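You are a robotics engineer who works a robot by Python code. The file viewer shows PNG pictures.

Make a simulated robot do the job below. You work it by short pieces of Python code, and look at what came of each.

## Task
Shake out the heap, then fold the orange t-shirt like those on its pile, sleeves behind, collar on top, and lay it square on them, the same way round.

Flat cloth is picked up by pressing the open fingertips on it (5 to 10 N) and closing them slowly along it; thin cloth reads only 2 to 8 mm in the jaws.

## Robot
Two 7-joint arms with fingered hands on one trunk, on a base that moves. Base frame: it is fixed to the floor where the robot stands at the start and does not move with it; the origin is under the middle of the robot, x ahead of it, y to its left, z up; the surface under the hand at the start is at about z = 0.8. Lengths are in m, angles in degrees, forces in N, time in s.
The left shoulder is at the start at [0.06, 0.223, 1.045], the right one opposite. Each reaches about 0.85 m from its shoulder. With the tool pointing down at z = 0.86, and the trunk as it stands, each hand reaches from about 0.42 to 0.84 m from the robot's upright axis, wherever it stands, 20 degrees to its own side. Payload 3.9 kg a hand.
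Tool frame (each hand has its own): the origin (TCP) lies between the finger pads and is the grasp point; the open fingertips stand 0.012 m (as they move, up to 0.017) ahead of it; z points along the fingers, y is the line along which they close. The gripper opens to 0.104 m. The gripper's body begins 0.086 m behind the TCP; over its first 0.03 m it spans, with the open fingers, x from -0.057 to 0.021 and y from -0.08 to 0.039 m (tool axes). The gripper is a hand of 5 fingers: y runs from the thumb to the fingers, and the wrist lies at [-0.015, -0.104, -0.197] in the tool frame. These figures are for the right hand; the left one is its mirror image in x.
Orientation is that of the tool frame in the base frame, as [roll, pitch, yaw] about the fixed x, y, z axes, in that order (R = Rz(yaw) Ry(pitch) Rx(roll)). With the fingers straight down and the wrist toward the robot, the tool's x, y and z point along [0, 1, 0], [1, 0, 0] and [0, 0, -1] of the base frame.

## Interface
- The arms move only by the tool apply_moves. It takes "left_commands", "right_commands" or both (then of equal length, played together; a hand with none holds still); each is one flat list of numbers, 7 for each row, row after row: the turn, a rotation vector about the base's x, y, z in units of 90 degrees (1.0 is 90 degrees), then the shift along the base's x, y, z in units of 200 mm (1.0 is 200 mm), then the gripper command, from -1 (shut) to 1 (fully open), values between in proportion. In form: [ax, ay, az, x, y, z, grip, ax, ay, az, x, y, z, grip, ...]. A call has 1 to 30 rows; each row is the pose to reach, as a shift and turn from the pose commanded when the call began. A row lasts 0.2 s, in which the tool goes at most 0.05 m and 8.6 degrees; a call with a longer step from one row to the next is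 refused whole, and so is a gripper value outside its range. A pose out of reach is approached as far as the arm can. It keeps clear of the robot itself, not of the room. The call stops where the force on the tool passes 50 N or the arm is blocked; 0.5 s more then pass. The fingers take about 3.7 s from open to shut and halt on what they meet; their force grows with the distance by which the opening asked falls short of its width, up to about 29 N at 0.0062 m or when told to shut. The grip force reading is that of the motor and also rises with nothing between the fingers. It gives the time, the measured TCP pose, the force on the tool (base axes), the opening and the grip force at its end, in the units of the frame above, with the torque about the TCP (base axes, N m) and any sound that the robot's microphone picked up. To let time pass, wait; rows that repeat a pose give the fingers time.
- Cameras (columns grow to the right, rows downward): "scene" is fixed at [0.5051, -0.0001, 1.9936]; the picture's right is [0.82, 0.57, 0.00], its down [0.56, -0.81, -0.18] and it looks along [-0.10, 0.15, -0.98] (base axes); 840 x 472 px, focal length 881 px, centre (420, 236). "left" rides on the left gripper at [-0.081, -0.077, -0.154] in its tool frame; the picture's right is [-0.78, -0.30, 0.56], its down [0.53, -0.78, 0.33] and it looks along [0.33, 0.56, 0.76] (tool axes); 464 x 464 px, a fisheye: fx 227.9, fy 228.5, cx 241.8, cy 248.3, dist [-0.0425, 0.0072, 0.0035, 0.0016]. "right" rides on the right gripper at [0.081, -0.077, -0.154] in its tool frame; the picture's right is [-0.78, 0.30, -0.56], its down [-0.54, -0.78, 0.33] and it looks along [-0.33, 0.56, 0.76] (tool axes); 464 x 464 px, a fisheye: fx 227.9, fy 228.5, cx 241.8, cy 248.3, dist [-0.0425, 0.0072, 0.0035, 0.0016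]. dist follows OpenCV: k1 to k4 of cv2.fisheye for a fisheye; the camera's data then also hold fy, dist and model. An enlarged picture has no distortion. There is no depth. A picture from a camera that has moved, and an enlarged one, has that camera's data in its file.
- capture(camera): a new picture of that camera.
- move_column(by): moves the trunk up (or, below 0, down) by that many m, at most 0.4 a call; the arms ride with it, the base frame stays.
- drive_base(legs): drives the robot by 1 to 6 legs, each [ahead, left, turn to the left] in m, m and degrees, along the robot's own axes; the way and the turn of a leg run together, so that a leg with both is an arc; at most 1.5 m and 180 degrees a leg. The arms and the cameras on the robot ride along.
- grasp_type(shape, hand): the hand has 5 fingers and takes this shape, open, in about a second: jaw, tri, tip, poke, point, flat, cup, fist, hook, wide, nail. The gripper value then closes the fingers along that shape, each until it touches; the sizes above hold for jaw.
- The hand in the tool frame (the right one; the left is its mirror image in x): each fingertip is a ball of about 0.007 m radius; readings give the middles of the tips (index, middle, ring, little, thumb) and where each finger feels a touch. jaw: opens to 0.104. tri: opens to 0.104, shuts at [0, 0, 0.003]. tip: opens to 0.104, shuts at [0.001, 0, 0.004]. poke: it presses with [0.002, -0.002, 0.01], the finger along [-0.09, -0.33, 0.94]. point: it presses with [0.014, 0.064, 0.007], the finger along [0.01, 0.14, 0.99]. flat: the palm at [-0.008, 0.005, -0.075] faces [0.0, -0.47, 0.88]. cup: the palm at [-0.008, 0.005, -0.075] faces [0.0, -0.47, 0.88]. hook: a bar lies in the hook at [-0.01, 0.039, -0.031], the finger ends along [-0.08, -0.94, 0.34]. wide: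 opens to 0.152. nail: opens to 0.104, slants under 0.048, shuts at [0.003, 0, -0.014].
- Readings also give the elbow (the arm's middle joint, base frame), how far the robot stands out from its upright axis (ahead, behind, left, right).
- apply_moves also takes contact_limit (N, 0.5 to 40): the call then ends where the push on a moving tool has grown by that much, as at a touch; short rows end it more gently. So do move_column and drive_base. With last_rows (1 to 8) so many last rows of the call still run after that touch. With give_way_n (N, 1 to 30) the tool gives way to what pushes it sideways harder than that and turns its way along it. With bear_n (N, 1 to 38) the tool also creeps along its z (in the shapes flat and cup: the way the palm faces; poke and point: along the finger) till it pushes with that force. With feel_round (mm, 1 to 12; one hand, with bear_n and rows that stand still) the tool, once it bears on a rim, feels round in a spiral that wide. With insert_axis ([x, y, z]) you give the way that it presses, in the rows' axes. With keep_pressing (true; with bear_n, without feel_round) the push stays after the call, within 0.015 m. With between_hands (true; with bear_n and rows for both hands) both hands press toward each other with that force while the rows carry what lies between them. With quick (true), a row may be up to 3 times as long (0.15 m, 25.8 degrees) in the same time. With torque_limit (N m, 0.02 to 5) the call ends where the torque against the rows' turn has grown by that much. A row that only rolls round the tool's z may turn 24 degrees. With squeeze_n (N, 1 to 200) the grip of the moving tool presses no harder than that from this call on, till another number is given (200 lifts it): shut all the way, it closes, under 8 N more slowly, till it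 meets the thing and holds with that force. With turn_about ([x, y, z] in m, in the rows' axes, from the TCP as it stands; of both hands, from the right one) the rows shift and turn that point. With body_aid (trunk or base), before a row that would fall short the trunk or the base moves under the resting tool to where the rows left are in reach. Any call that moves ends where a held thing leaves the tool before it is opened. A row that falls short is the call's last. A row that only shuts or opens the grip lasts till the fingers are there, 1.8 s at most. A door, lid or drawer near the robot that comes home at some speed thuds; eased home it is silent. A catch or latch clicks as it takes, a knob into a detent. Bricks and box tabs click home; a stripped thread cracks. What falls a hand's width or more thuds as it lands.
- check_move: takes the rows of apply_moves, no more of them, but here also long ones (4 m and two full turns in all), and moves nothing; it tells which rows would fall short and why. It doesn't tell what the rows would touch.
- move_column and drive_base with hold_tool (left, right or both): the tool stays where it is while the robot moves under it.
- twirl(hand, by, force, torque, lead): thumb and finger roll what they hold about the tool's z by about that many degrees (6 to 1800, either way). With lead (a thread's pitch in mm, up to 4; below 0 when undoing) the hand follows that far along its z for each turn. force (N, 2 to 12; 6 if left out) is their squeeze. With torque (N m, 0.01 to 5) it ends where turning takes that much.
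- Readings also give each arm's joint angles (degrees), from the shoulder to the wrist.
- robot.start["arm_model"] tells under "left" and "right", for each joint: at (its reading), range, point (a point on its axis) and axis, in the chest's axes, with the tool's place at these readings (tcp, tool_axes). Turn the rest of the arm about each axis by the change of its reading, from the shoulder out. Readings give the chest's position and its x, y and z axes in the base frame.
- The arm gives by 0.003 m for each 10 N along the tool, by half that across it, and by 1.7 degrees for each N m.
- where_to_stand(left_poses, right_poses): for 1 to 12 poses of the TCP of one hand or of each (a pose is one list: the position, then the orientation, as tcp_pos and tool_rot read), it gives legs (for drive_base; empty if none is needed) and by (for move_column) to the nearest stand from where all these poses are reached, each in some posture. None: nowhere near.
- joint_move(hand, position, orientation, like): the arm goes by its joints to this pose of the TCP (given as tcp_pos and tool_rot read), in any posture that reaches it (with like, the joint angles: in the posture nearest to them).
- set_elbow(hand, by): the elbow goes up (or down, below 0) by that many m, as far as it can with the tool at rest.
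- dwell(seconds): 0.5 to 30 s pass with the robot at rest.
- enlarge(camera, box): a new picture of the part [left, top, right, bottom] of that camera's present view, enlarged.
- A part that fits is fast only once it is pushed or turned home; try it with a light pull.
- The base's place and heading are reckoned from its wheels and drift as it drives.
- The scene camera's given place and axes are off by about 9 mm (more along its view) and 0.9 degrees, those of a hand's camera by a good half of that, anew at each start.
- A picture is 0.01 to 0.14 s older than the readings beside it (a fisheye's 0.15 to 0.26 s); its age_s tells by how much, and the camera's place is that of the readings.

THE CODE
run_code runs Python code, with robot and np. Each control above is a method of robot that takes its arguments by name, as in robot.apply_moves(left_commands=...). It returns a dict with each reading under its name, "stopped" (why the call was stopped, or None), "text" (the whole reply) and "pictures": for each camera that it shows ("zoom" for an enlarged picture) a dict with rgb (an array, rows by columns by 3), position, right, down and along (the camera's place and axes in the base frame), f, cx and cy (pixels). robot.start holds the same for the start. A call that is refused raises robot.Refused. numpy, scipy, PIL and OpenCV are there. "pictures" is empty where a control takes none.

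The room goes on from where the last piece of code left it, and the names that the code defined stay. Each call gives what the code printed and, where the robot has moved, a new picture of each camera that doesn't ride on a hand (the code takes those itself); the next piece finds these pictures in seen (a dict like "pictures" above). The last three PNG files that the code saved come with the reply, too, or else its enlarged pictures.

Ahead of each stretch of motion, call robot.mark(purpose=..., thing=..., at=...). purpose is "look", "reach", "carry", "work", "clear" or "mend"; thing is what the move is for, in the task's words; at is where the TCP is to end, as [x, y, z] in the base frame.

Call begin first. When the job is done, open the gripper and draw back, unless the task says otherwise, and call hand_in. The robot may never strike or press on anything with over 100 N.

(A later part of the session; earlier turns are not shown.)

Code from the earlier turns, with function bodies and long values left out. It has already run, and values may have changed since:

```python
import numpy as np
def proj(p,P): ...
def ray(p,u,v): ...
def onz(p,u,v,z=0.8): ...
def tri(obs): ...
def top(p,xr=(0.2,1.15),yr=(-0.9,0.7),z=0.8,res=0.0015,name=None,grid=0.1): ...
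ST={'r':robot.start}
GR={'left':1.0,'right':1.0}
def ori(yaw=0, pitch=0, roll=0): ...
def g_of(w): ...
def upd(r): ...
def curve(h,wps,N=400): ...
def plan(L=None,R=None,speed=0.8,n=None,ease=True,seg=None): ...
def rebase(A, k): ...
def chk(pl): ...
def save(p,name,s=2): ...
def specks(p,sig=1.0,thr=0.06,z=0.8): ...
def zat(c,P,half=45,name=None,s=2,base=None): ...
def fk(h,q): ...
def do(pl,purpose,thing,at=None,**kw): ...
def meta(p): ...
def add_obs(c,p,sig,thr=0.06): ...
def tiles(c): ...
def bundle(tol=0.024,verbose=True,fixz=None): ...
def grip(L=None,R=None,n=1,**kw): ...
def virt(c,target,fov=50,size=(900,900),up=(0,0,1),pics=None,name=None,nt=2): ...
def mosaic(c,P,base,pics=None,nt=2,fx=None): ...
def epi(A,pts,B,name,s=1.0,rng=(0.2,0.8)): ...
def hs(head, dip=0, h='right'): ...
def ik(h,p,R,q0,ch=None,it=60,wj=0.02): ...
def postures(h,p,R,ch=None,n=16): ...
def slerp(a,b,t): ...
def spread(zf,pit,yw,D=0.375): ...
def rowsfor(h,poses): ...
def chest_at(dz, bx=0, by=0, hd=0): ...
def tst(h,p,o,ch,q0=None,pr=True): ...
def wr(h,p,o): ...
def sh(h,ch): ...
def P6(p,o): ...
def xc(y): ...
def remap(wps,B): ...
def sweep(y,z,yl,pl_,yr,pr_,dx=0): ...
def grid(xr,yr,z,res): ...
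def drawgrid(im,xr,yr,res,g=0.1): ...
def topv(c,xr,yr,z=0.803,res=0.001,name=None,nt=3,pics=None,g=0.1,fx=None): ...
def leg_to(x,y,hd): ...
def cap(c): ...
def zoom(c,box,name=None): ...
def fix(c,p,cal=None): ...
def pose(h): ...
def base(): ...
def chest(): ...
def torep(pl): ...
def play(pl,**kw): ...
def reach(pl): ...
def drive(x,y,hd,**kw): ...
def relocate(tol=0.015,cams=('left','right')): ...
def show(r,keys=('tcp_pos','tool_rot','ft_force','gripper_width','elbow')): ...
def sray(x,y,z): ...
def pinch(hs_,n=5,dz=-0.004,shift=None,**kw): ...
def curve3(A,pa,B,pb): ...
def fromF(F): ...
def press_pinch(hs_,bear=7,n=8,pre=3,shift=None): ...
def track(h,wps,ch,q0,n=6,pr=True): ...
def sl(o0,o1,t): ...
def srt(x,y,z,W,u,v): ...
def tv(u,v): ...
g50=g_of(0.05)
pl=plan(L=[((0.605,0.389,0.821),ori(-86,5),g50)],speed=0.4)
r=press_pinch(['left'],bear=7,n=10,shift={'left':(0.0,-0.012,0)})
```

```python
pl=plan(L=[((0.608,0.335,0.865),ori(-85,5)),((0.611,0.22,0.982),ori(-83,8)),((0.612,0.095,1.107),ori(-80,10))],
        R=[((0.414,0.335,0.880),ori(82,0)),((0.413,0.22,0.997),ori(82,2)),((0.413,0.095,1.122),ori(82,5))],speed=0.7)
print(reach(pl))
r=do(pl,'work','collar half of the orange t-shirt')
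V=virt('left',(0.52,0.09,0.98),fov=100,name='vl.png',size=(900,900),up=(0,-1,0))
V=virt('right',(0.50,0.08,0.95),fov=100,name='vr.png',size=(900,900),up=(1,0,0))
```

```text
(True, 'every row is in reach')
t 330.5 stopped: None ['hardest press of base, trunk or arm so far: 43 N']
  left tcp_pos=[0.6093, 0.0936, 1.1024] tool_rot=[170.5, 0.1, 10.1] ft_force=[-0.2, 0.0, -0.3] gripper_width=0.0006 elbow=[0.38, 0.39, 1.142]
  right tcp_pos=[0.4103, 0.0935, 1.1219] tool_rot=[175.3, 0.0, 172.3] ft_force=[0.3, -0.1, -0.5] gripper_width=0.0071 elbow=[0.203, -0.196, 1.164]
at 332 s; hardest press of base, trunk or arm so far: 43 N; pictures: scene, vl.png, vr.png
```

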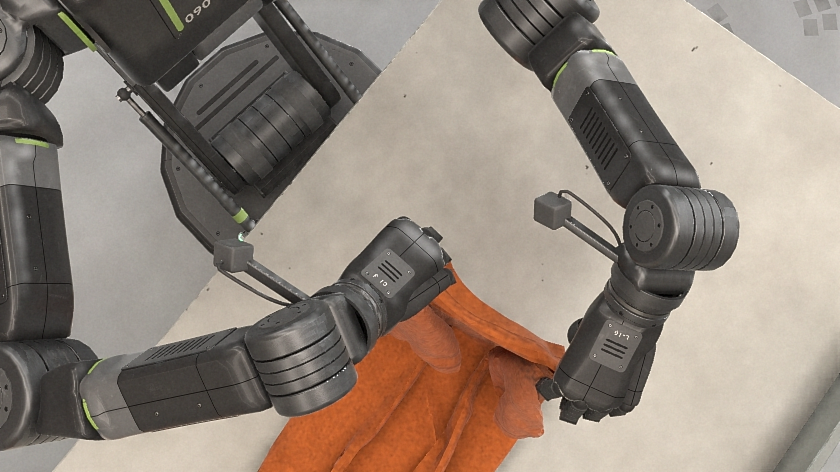

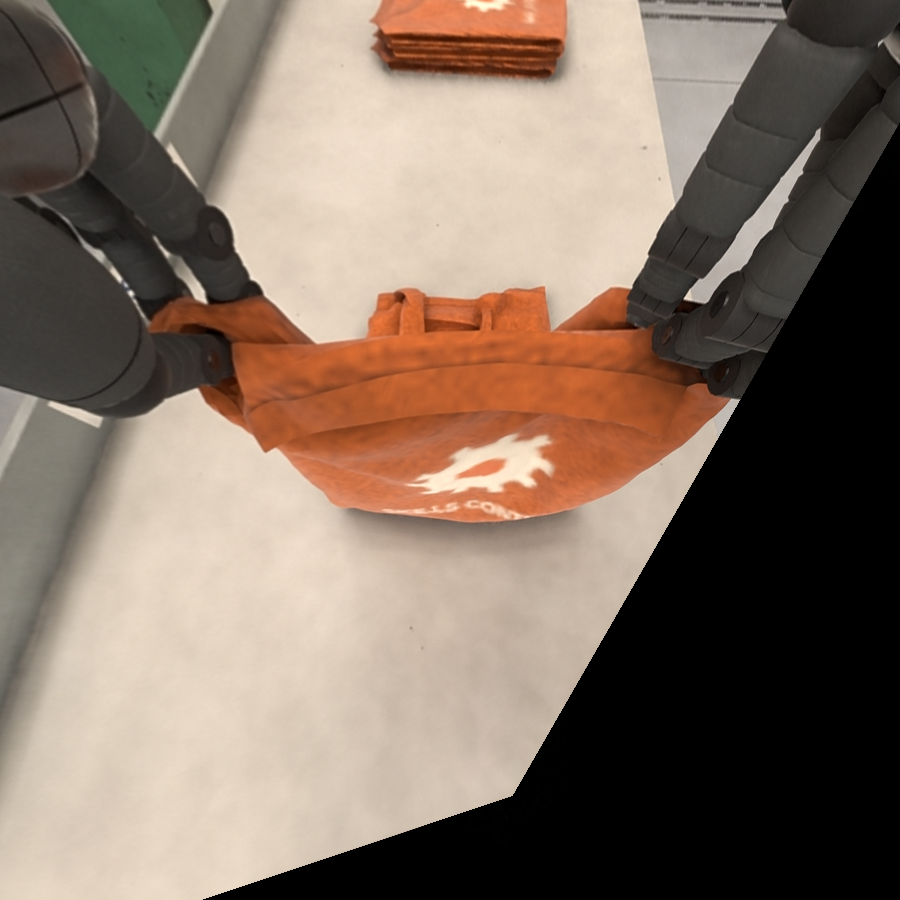

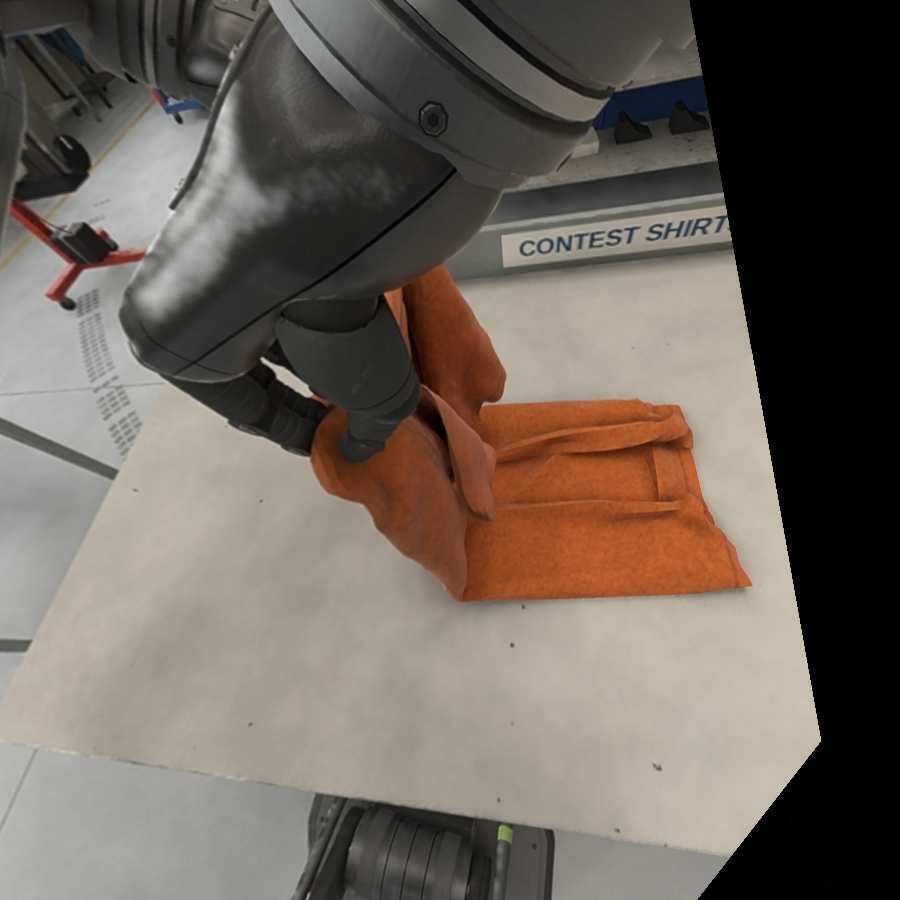

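```python
Z=zoom('scene',[340,230,640,472],'z.png'); Zf=fix('scene',Z)
VR=virt('right',(0.55,0.03,0.92),fov=55,name='vr.png',size=(900,900),up=(1,0,0))
topv('right',(0.30,0.72),(-0.28,0.14),z=0.81,res=0.0005,name='tr.png',g=0.05)
print(ST['r']['left_fingertips'],ST['r']['left_finger_force'])
```

```text
[[-0.0137, 0.0093, 0.0043], [0.012, 0.0089, 0.0035], [0.0284, 0.0028, 0.0006], [0.0429, 0.0037, -0.0118], [-0.0013, 0.0021, 0.0004]] 28.8
at 332 s; hardest press of base, trunk or arm so far: 43 N; pictures: z.png, vr.png, tr.png
```

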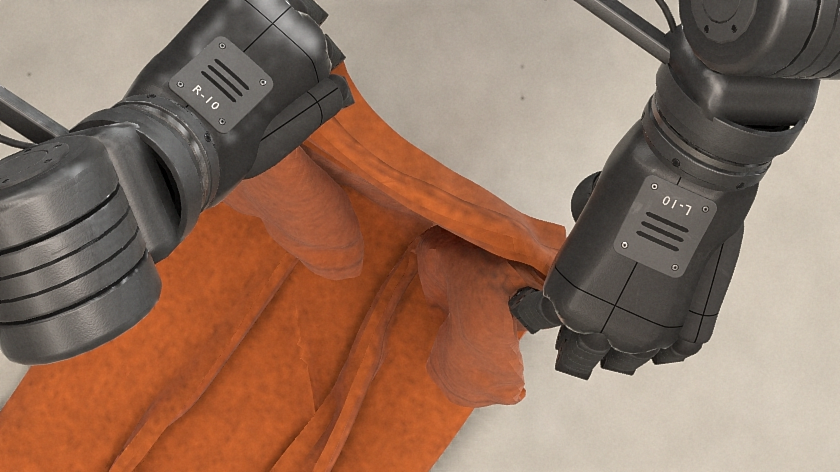

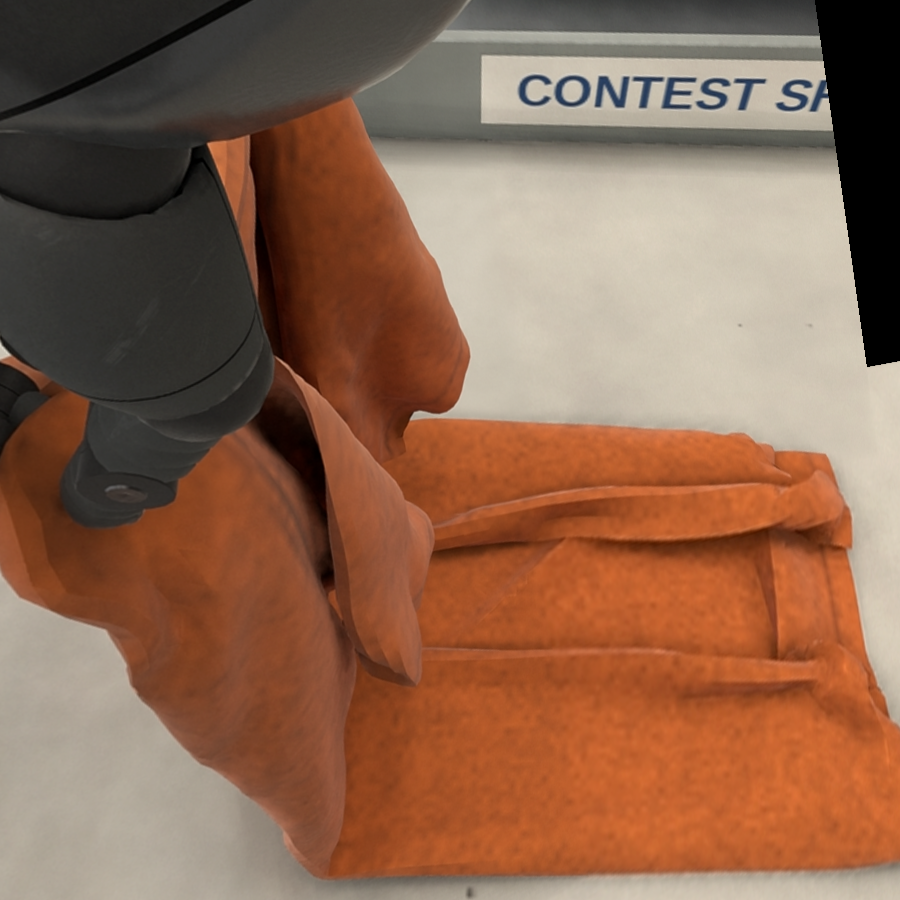

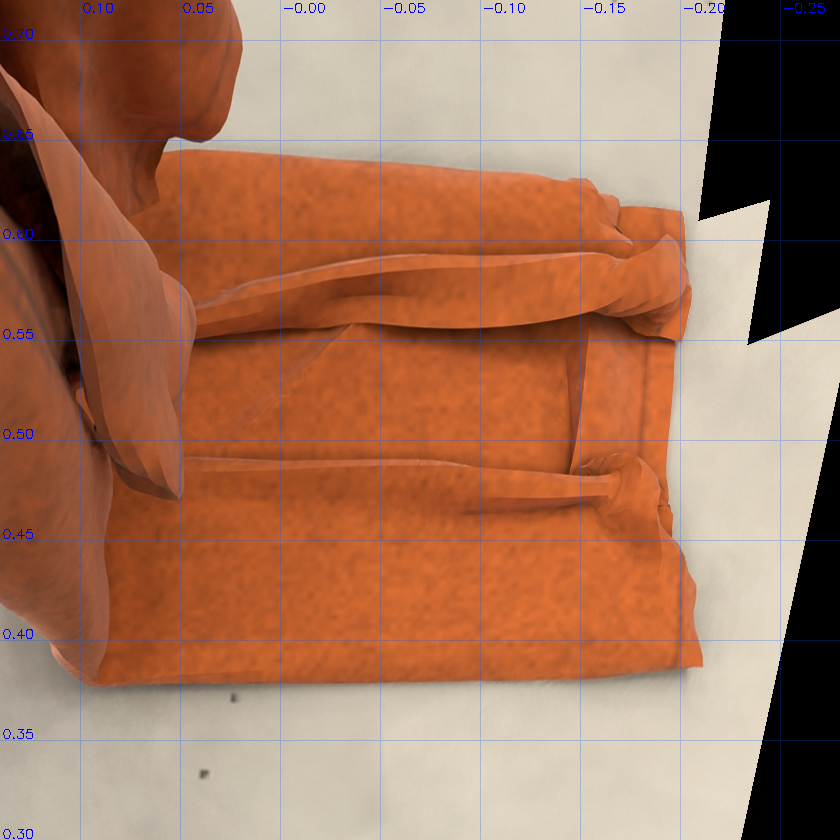

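```python
print('far tip outer',tri([(Zf,522,398),(VR,468,352)]))
print('far tip b',tri([(Zf,455,402),(VR,445,412)]))
print('far tip c',tri([(Zf,500,404),(VR,462,385)]))
print('far under',tri([(Zf,420,262),(VR,405,455)]))
print('near tip',tri([(Zf,360,272),(VR,433,525)]), tri([(Zf,320,276),(VR,417,685)]))
def epl(A,u,v,B):
    d=ray(A,u,v); out=[]
    for z in (1.0,0.96,0.92,0.88,0.84):
        P=A['position']+d*(z-A['position'][2])/d[2]; out.append((z,np.round(P[:2],3).tolist(),np.round(proj(B,P)).tolist()))
    return out
for uv in [(524,398),(455,402),(430,360),(420,262),(360,272),(320,276)]: print(uv,epl(Zf,*uv,VR))
```

```text
far tip outer (array([0.6592097 , 0.03436899, 0.86167955]), [0.013949466788363988, 0.013949466788364008])
far tip b (array([0.6281178, 0.0286821, 0.8411701]), [0.006148496013295806, 0.006148496013295816])
far tip c (array([0.65375753, 0.03127888, 0.8346408 ]), [0.0068582923973992274, 0.006858292397399254])
far under (array([0.55675301, 0.06665857, 0.9060676 ]), [0.01390361106750572, 0.013903611067505747])
near tip (array([0.52932619, 0.04749451, 0.88318638]), [0.008102701815098519, 0.00810270181509855]) (array([0.51006678, 0.05201935, 0.6875042 ]), [0.005793662100802164, 0.005793662100802169])
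(524, 398) [(1.0, [0.642, 0.043], [418.0, 188.0]), (0.96, [0.648, 0.045], [419.0, 244.0]), (0.92, [0.653, 0.046], [420.0, 291.0]), (0.88, [0.659, 0.048], [421.0, 331.0]), (0.84, [0.664, 0.05], [421.0, 366.0])]
(455, 402) [(1.0, [0.611, 0.019], [470.0, 234.0]), (0.96, [0.615, 0.02], [469.0, 290.0]), (0.92, [0.62, 0.021], [467.0, 338.0]), (0.88, [0.624, 0.022], [466.0, 378.0]), (0.84, [0.628, 0.023], [465.0, 413.0])]
(430, 360) [(1.0, [0.587, 0.031], [444.0, 275.0]), (0.96, [0.59, 0.032], [443.0, 331.0]), (0.92, [0.593, 0.033], [443.0, 378.0]), (0.88, [0.597, 0.035], [443.0, 418.0]), (0.84, [0.6, 0.036], [443.0, 452.0])]
(420, 262) [(1.0, [0.552, 0.074], [338.0, 340.0]), (0.96, [0.554, 0.077], [343.0, 395.0]), (0.92, [0.556, 0.08], [348.0, 441.0]), (0.88, [0.558, 0.083], [352.0, 480.0]), (0.84, [0.56, 0.086], [355.0, 513.0])]
(360, 272) [(1.0, [0.527, 0.05], [394.0, 389.0]), (0.96, [0.528, 0.052], [397.0, 444.0]), (0.92, [0.529, 0.054], [399.0, 489.0]), (0.88, [0.529, 0.056], [401.0, 527.0]), (0.84, [0.53, 0.058], [402.0, 560.0])]
(320, 276) [(1.0, [0.509, 0.035], [432.0, 426.0]), (0.96, [0.509, 0.036], [432.0, 480.0]), (0.92, [0.51, 0.038], [433.0, 525.0]), (0.88, [0.51, 0.039], [433.0, 563.0]), (0.84, [0.51, 0.041], [433.0, 595.0])]
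at 332 s; hardest press of base, trunk or arm so far: 43 N; pictures: none, as the robot has not moved
```

```python
robot.mark(purpose='work',thing='collar half of the orange t-shirt',at=[0.612,-0.19,0.84])
r=drive(-0.014,-0.06,-16,hold_tool='both')
relocate()
print(pose('left')[0],pose('right')[0],base())
pl=plan(L=[((0.608,-0.045,0.975),ori(-82,0)),((0.612,-0.175,0.85),ori(-82,-14))],
        R=[((0.412,-0.05,0.985),ori(82,18)),((0.412,-0.19,0.85),ori(82,35))],speed=0.7)
print(reach(pl))
save(cap('left'),'l.png',1.2)
```

```text
t 338.9 stopped: None ['hardest press of base, trunk or arm so far: 43 N']
  left tcp_pos=[0.6093, 0.092, 1.1026] tool_rot=[170.3, 0.3, 10.0] ft_force=[-0.3, -0.3, -0.6] gripper_width=0.0006 elbow=[0.361, 0.256, 1.096]
  right tcp_pos=[0.4102, 0.0926, 1.1227] tool_rot=[175.1, 0.0, 171.9] ft_force=[0.6, 0.0, -0.9] gripper_width=0.0071 elbow=[0.267, -0.282, 1.21]
[-0.0183, -0.0684, -16.1]
matched 25 of 25 spread [0.54 0.91] shift mm [0.1 3.4] deg 0.11 rms mm 0.8
[0.6121151  0.09699969 1.1026    ] [0.4130166  0.09797869 1.1227    ] (array([-0.0157891 , -0.06220534,  0.        ]), np.float64(-16.209066300370623))
(True, 'every row is in reach')
at 340 s; hardest press of base, trunk or arm so far: 43 N; pictures: scene, l.png
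```

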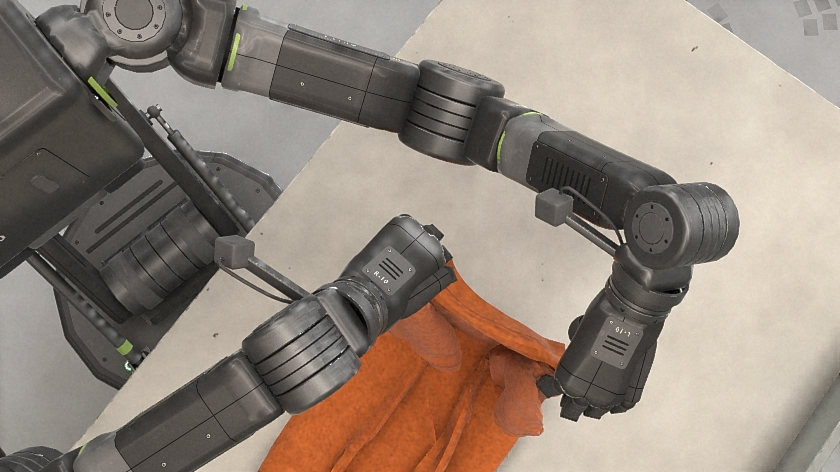

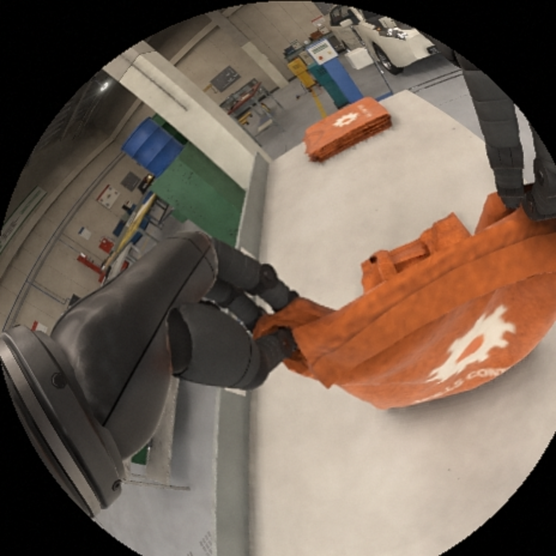

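```python
pl=plan(L=[((0.604,-0.045,0.972),ori(-82,0))],R=[((0.410,-0.047,0.987),ori(82,18))],speed=0.6)
r=do(pl,'work','collar half of the orange t-shirt')
topv('scene',(0.33,0.72),(-0.22,0.20),z=0.812,res=0.0005,name='t.png',g=0.05)
V=virt('left',(0.54,0.0,0.85),fov=95,name='vl.png',size=(900,900),up=(0,-1,0))
V=virt('right',(0.52,-0.05,0.86),fov=90,name='vr.png',size=(900,900))
```

```text
t 342.6 stopped: None ['hardest press of base, trunk or arm so far: 43 N']
  left tcp_pos=[0.6008, -0.0526, 0.972] tool_rot=[179.7, 0.0, 8.4] ft_force=[-0.3, 0.2, -0.2] gripper_width=0.0006 elbow=[0.361, 0.193, 1.042]
  right tcp_pos=[0.407, -0.0552, 0.9873] tool_rot=[162.1, -0.2, 172.2] ft_force=[0.3, -0.3, -0.4] gripper_width=0.0071 elbow=[0.217, -0.456, 1.108]
at 343 s; hardest press of base, trunk or arm so far: 43 N; pictures: scene, t.png, vl.png, vr.png
```

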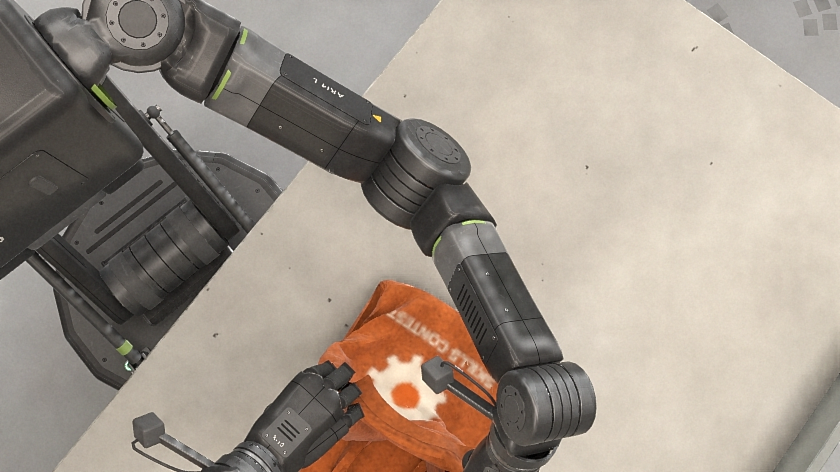

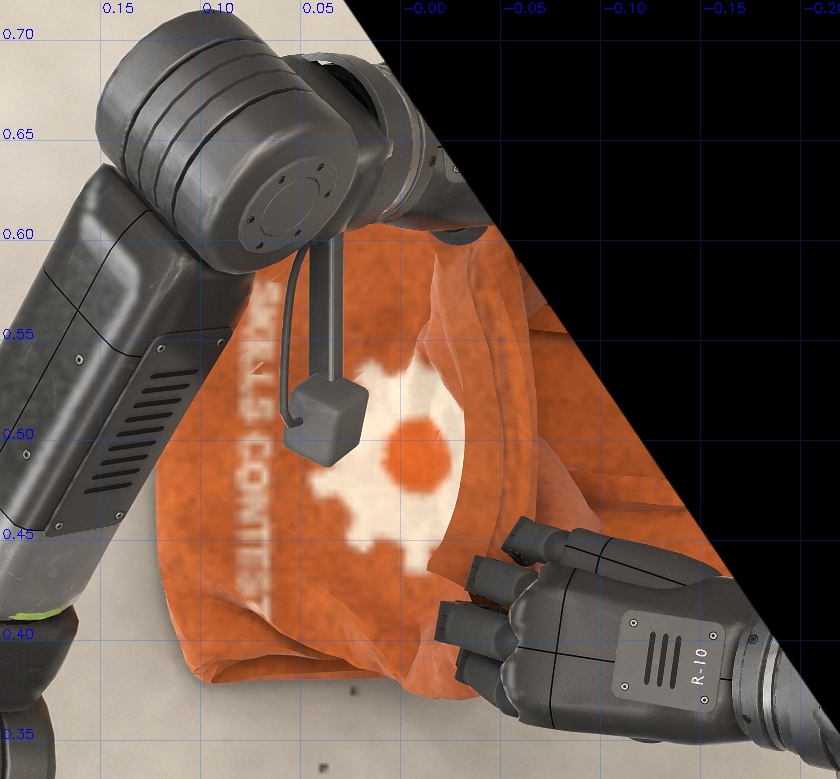

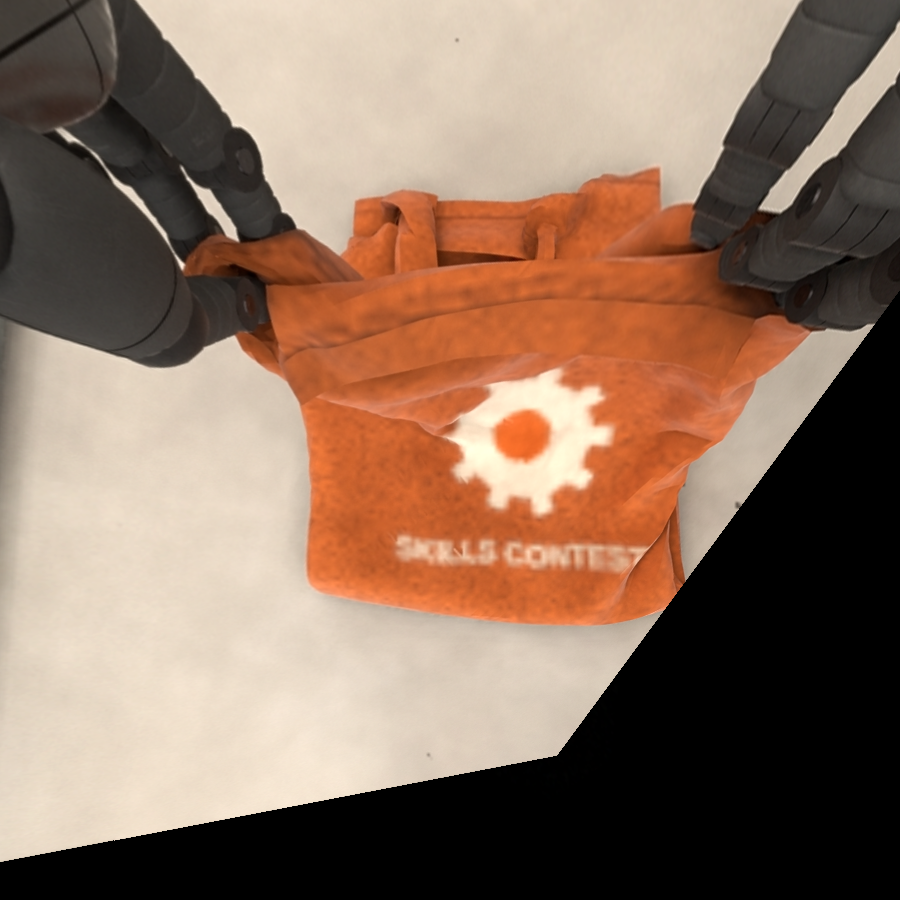

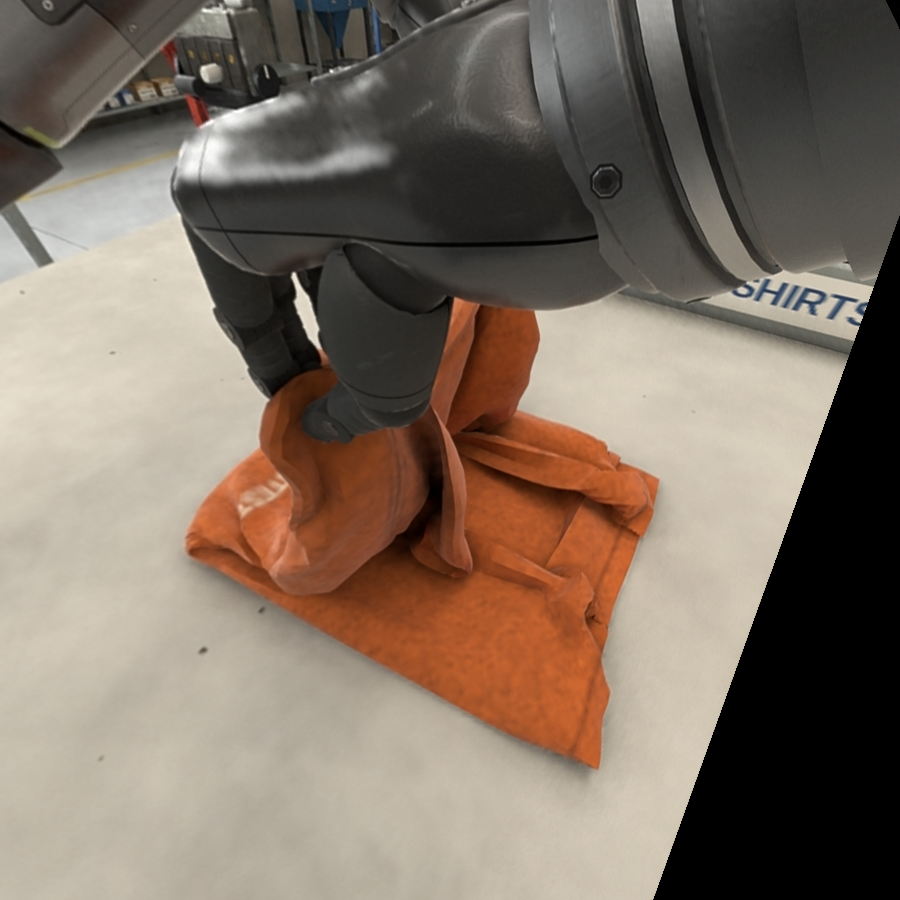

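```python
pl=plan(L=[((0.610,-0.125,0.945),ori(-82,-6))],R=[((0.412,-0.132,0.956),ori(82,27))],speed=0.45)
r=do(pl,'work','collar half of the orange t-shirt')
topv('scene',(0.33,0.72),(-0.22,0.20),z=0.812,res=0.0005,name='t.png',g=0.05)
topv('left',(0.33,0.72),(-0.28,0.20),z=0.812,res=0.0005,name='tl.png',g=0.05)
V=virt('right',(0.50,-0.10,0.85),fov=90,name='vr.png',size=(900,900))
```

```text
t 345.0 stopped: None ['hardest press of base, trunk or arm so far: 43 N']
  left tcp_pos=[0.6075, -0.1305, 0.9452] tool_rot=[-173.6, -0.1, 7.9] ft_force=[-0.2, 0.2, -0.3] gripper_width=0.0006 elbow=[0.373, 0.12, 1.062]
  right tcp_pos=[0.4095, -0.137, 0.9557] tool_rot=[153.0, 0.2, 172.1] ft_force=[0.2, -0.1, -0.6] gripper_width=0.0071 elbow=[0.159, -0.504, 1.052]
at 346 s; hardest press of base, trunk or arm so far: 43 N; pictures: scene, t.png, tl.png, vr.png
```

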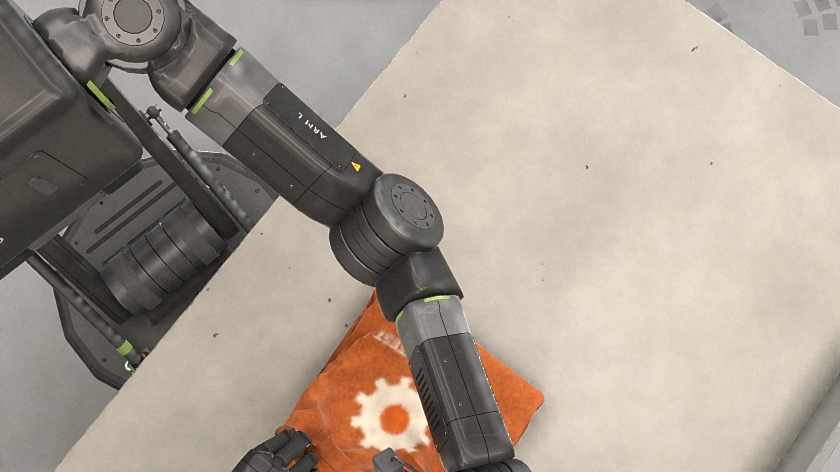

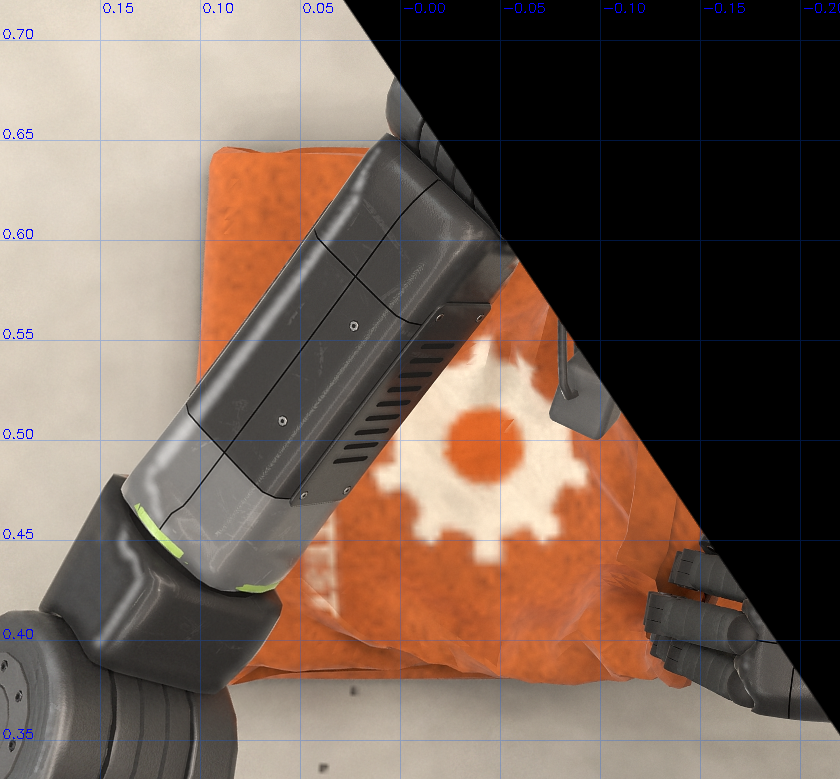

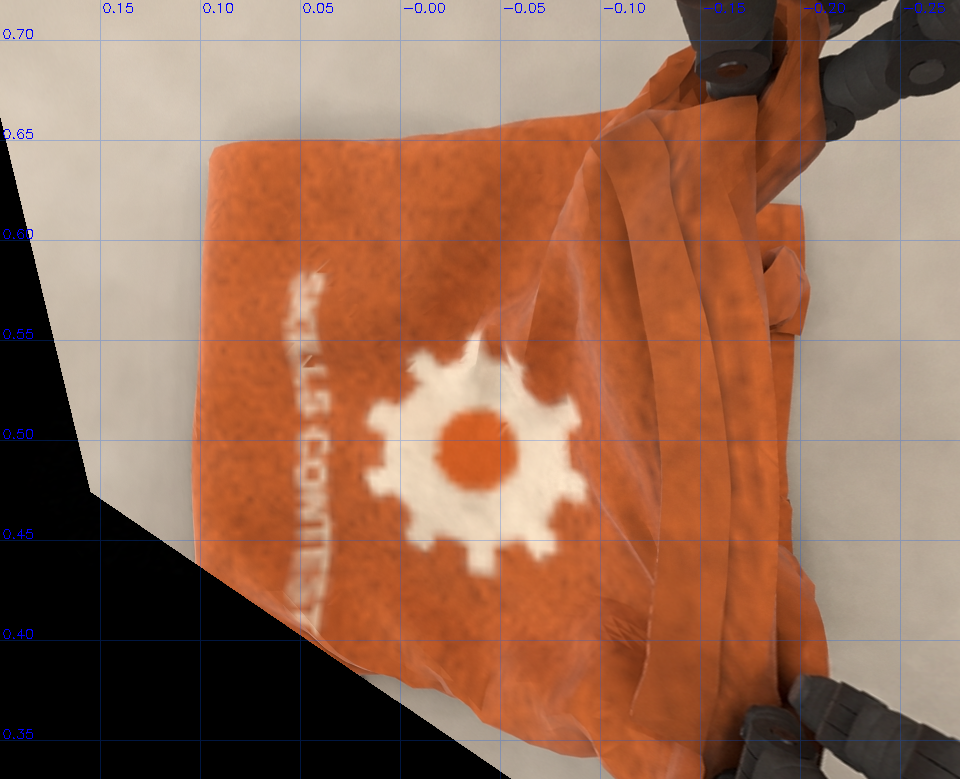

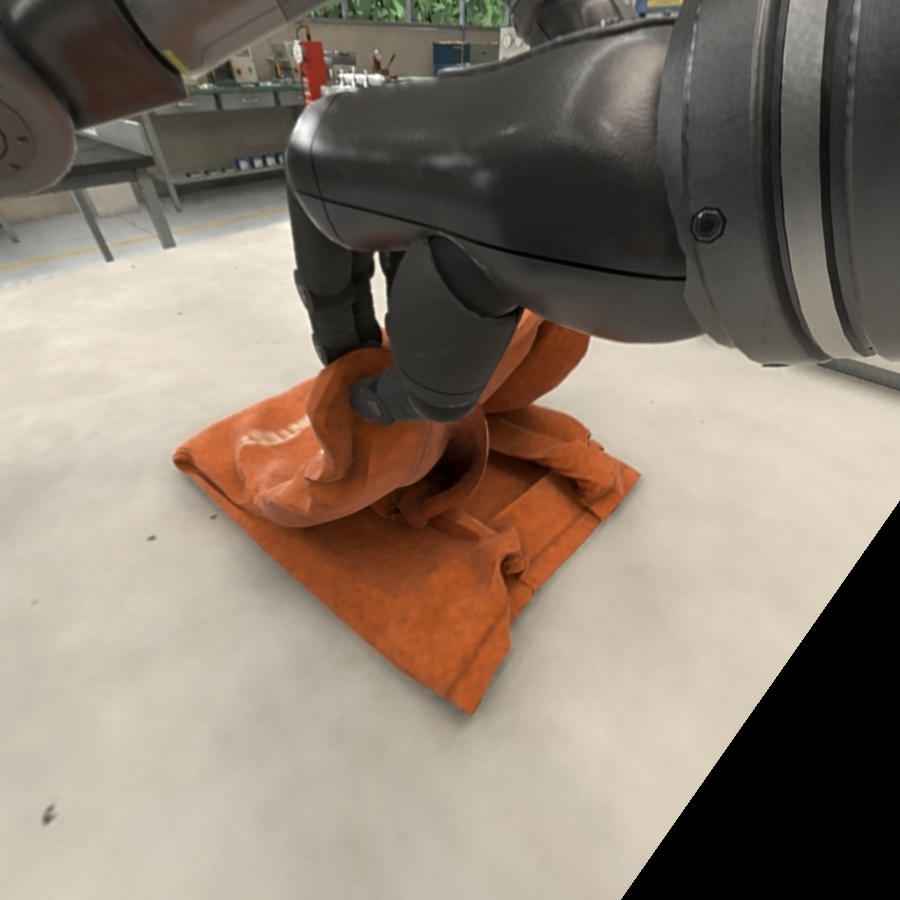

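```python
pl=plan(L=[((0.612,-0.163,0.892),ori(-82,-12)),((0.612,-0.180,0.846),ori(-82,-16))],R=[((0.412,-0.176,0.897),ori(82,33)),((0.411,-0.195,0.846),ori(82,36))],speed=0.45)
print(reach(pl))
r=do(pl,'work','collar half of the orange t-shirt')
topv('left',(0.33,0.72),(-0.28,0.20),z=0.82,res=0.0005,name='tl.png',g=0.05)
V=virt('right',(0.46,-0.15,0.82),fov=85,name='vr.png',size=(900,800))
V=virt('left',(0.54,-0.17,0.83),fov=85,name='vl.png',size=(900,800),up=(0,-1,0))
```

```text
(True, 'every row is in reach')
t 348.5 stopped: None ['hardest press of base, trunk or arm so far: 43 N']
  left tcp_pos=[0.6099, -0.1843, 0.8454] tool_rot=[-163.9, 0.1, 8.0] ft_force=[-0.5, 0.2, 0.4] gripper_width=0.0006 elbow=[0.358, 0.02, 1.09]
  right tcp_pos=[0.4088, -0.2012, 0.8462] tool_rot=[144.0, 0.0, 172.2] ft_force=[0.4, -0.3, 0.2] gripper_width=0.0071 elbow=[0.109, -0.497, 0.982]
at 351 s; hardest press of base, trunk or arm so far: 43 N; pictures: scene, tl.png, vr.png, vl.png
```

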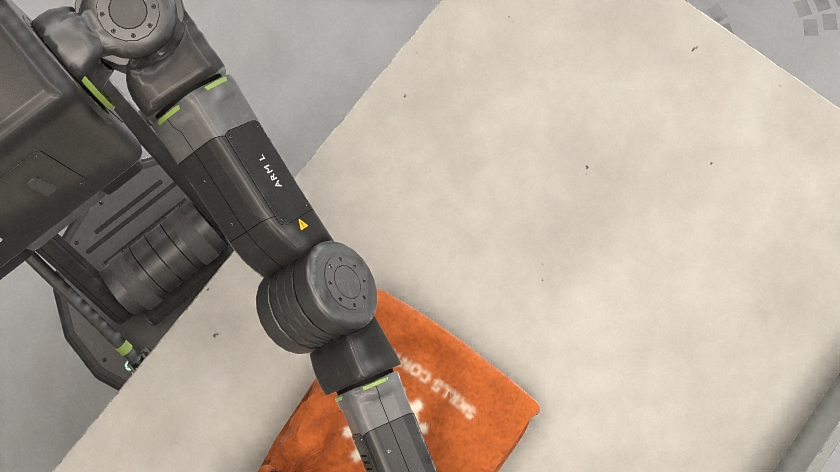

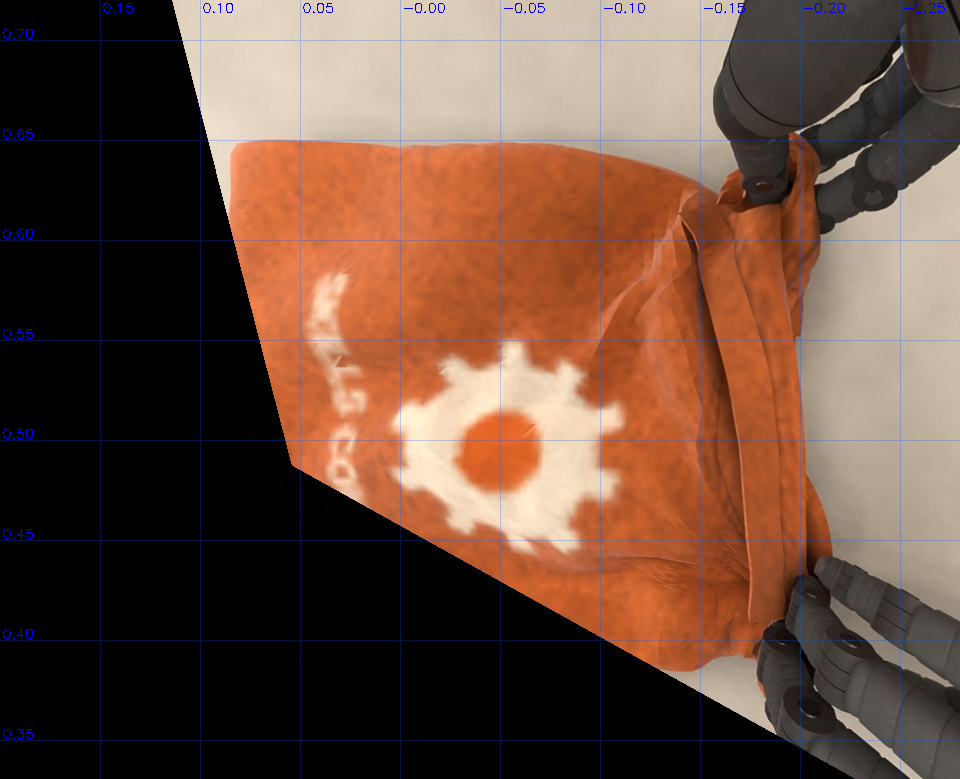

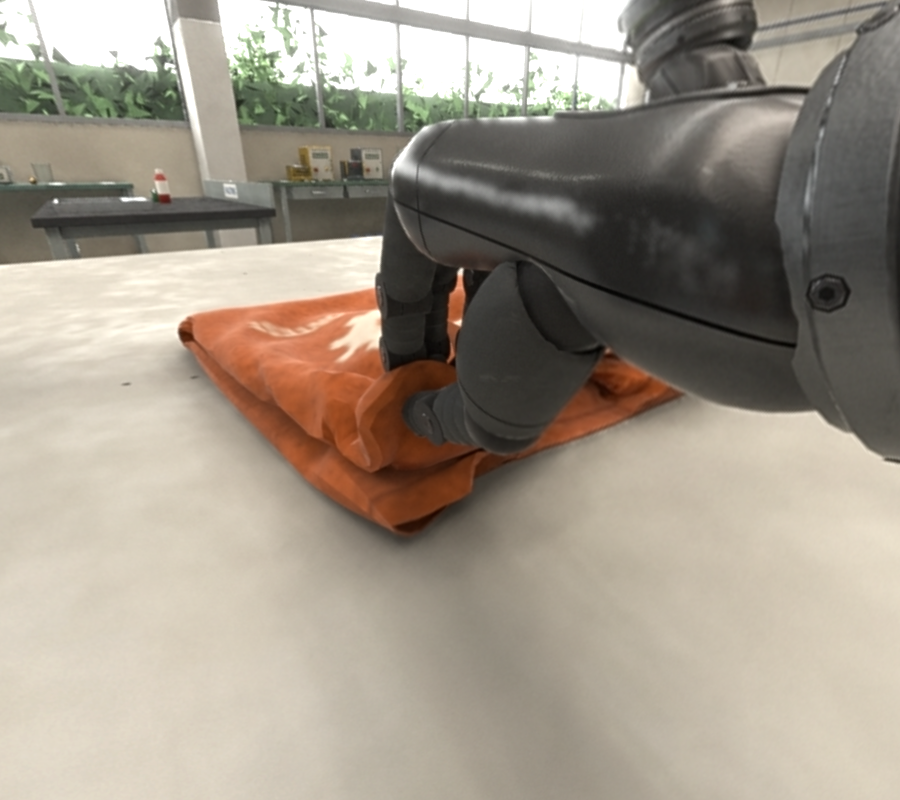

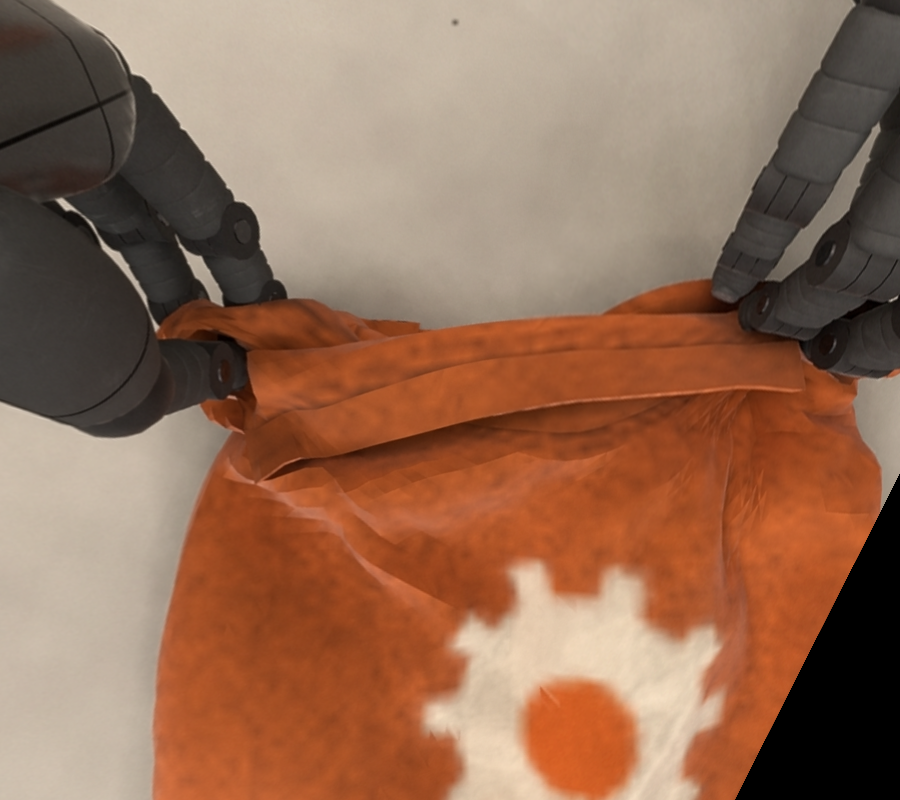

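```python
robot.mark(purpose='clear',thing='collar half of the orange t-shirt',at=[0.612,-0.235,0.90])
pl=plan(L=[((0.611,-0.196,0.842),ori(-82,-12),g_of(0.028))],R=[((0.411,-0.211,0.842),ori(82,28),g_of(0.028))],n=6)
r=play(pl)
pl=plan(L=[((0.608,-0.222,0.834),ori(-80,-4),g_of(0.032)),((0.605,-0.245,0.838),ori(-78,4),g_of(0.032)),((0.59,-0.245,0.92),ori(-78,10),g_of(0.04))],
        R=[((0.412,-0.237,0.832),ori(82,16),g_of(0.032)),((0.412,-0.262,0.836),ori(80,10),g_of(0.032)),((0.39,-0.29,0.92),ori(60,5),g_of(0.04))],speed=0.4)
print(reach(pl))
r=do(pl,'clear','collar half of the orange t-shirt')
topv('left',(0.33,0.72),(-0.32,0.16),z=0.82,res=0.0005,name='tl.png',g=0.05)
V=virt('right',(0.50,-0.15,0.82),fov=80,name='vr.png',size=(900,800))
```

```text
t 352.2 stopped: None ['hardest press of base, trunk or arm so far: 43 N']
  left tcp_pos=[0.6091, -0.201, 0.8426] tool_rot=[-167.9, 0.1, 8.2] ft_force=[-0.6, 0.6, 0.1] gripper_width=0.0394 elbow=[0.36, 0.026, 1.09]
  right tcp_pos=[0.4085, -0.2162, 0.8419] tool_rot=[151.6, -0.1, 171.8] ft_force=[-0.1, -0.4, -0.1] gripper_width=0.0251 elbow=[0.114, -0.51, 1.002]
(True, 'every row is in reach')
t 355.7 stopped: None ['hardest press of base, trunk or arm so far: 43 N']
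  left tcp_pos=[0.5875, -0.2502, 0.9201] tool_rot=[169.9, -0.2, 12.2] ft_force=[-0.2, 0.0, 0.0] gripper_width=0.0394 elbow=[0.365, 0.105, 1.045]
  right tcp_pos=[0.3881, -0.2954, 0.9198] tool_rot=[175.2, 0.0, 150.3] ft_force=[0.2, -0.2, -0.6] gripper_width=0.0397 elbow=[0.088, -0.575, 1.103]
at 356 s; hardest press of base, trunk or arm so far: 43 N; pictures: scene, tl.png, vr.png
```

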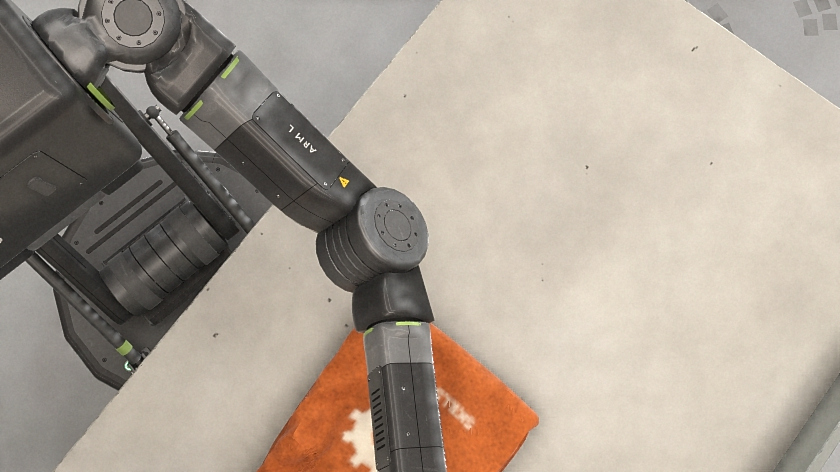

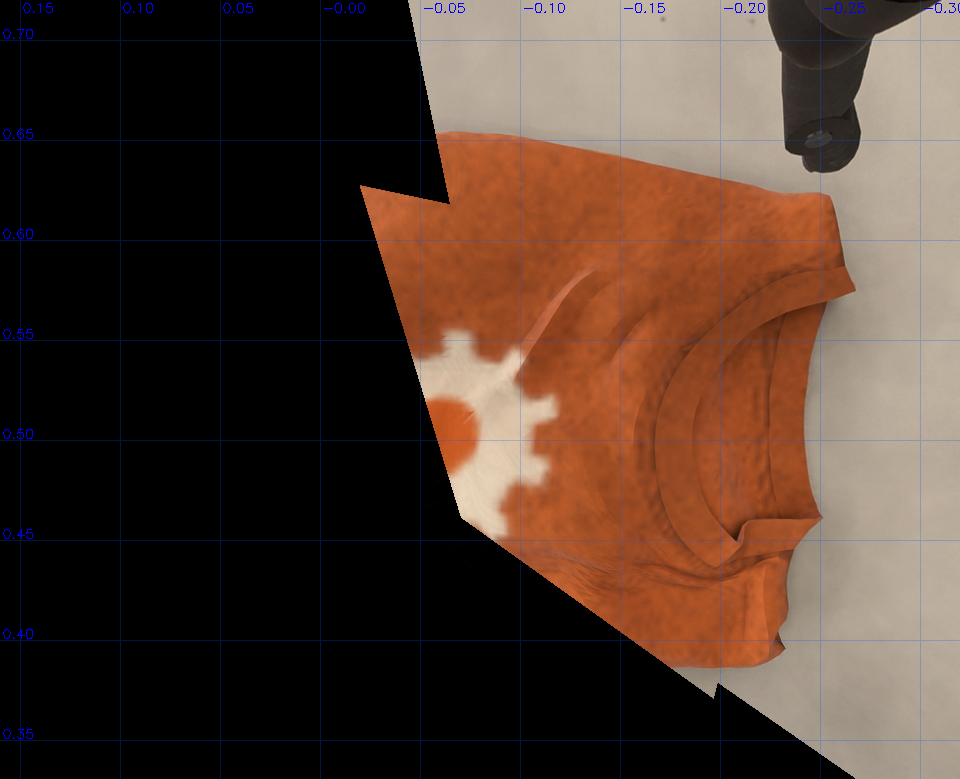

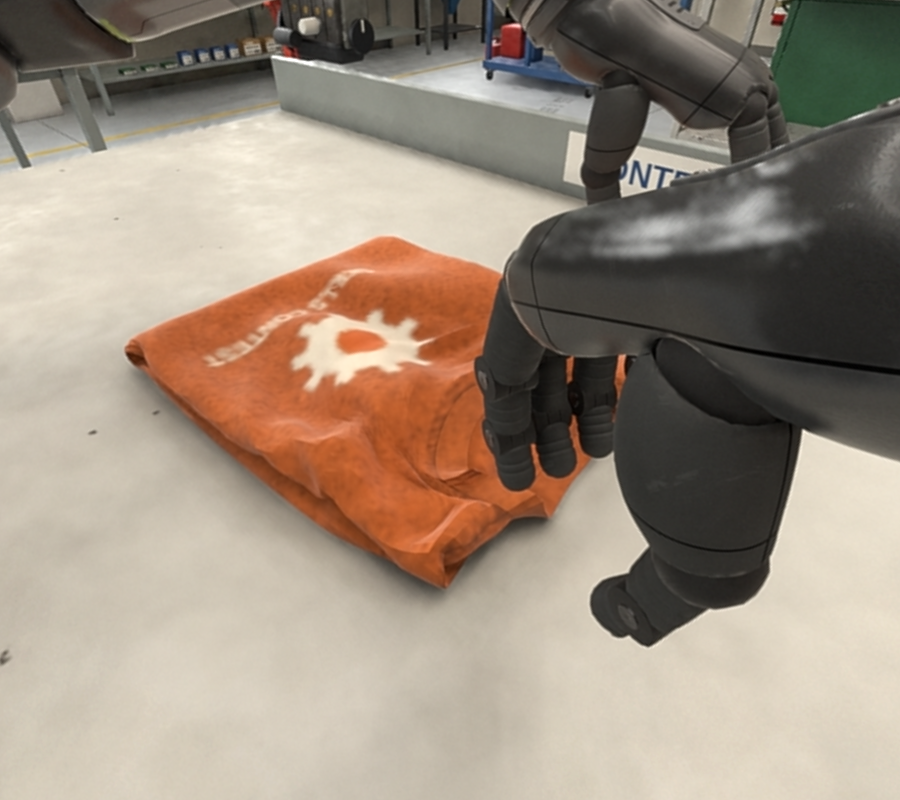

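```python
VR=virt('right',(0.44,-0.21,0.815),fov=40,name='vr.png',size=(900,700))
topv('scene',(0.33,0.72),(-0.28,0.14),z=0.815,res=0.0005,name='t.png',g=0.05)
topv('right',(0.33,0.72),(-0.28,0.14),z=0.803,res=0.0005,name='tr.png',g=0.05)
print(VR['position'])
```

```text
[ 0.28217854 -0.3253082   1.06624671]
at 356 s; hardest press of base, trunk or arm so far: 43 N; pictures: vr.png, t.png, tr.png
```

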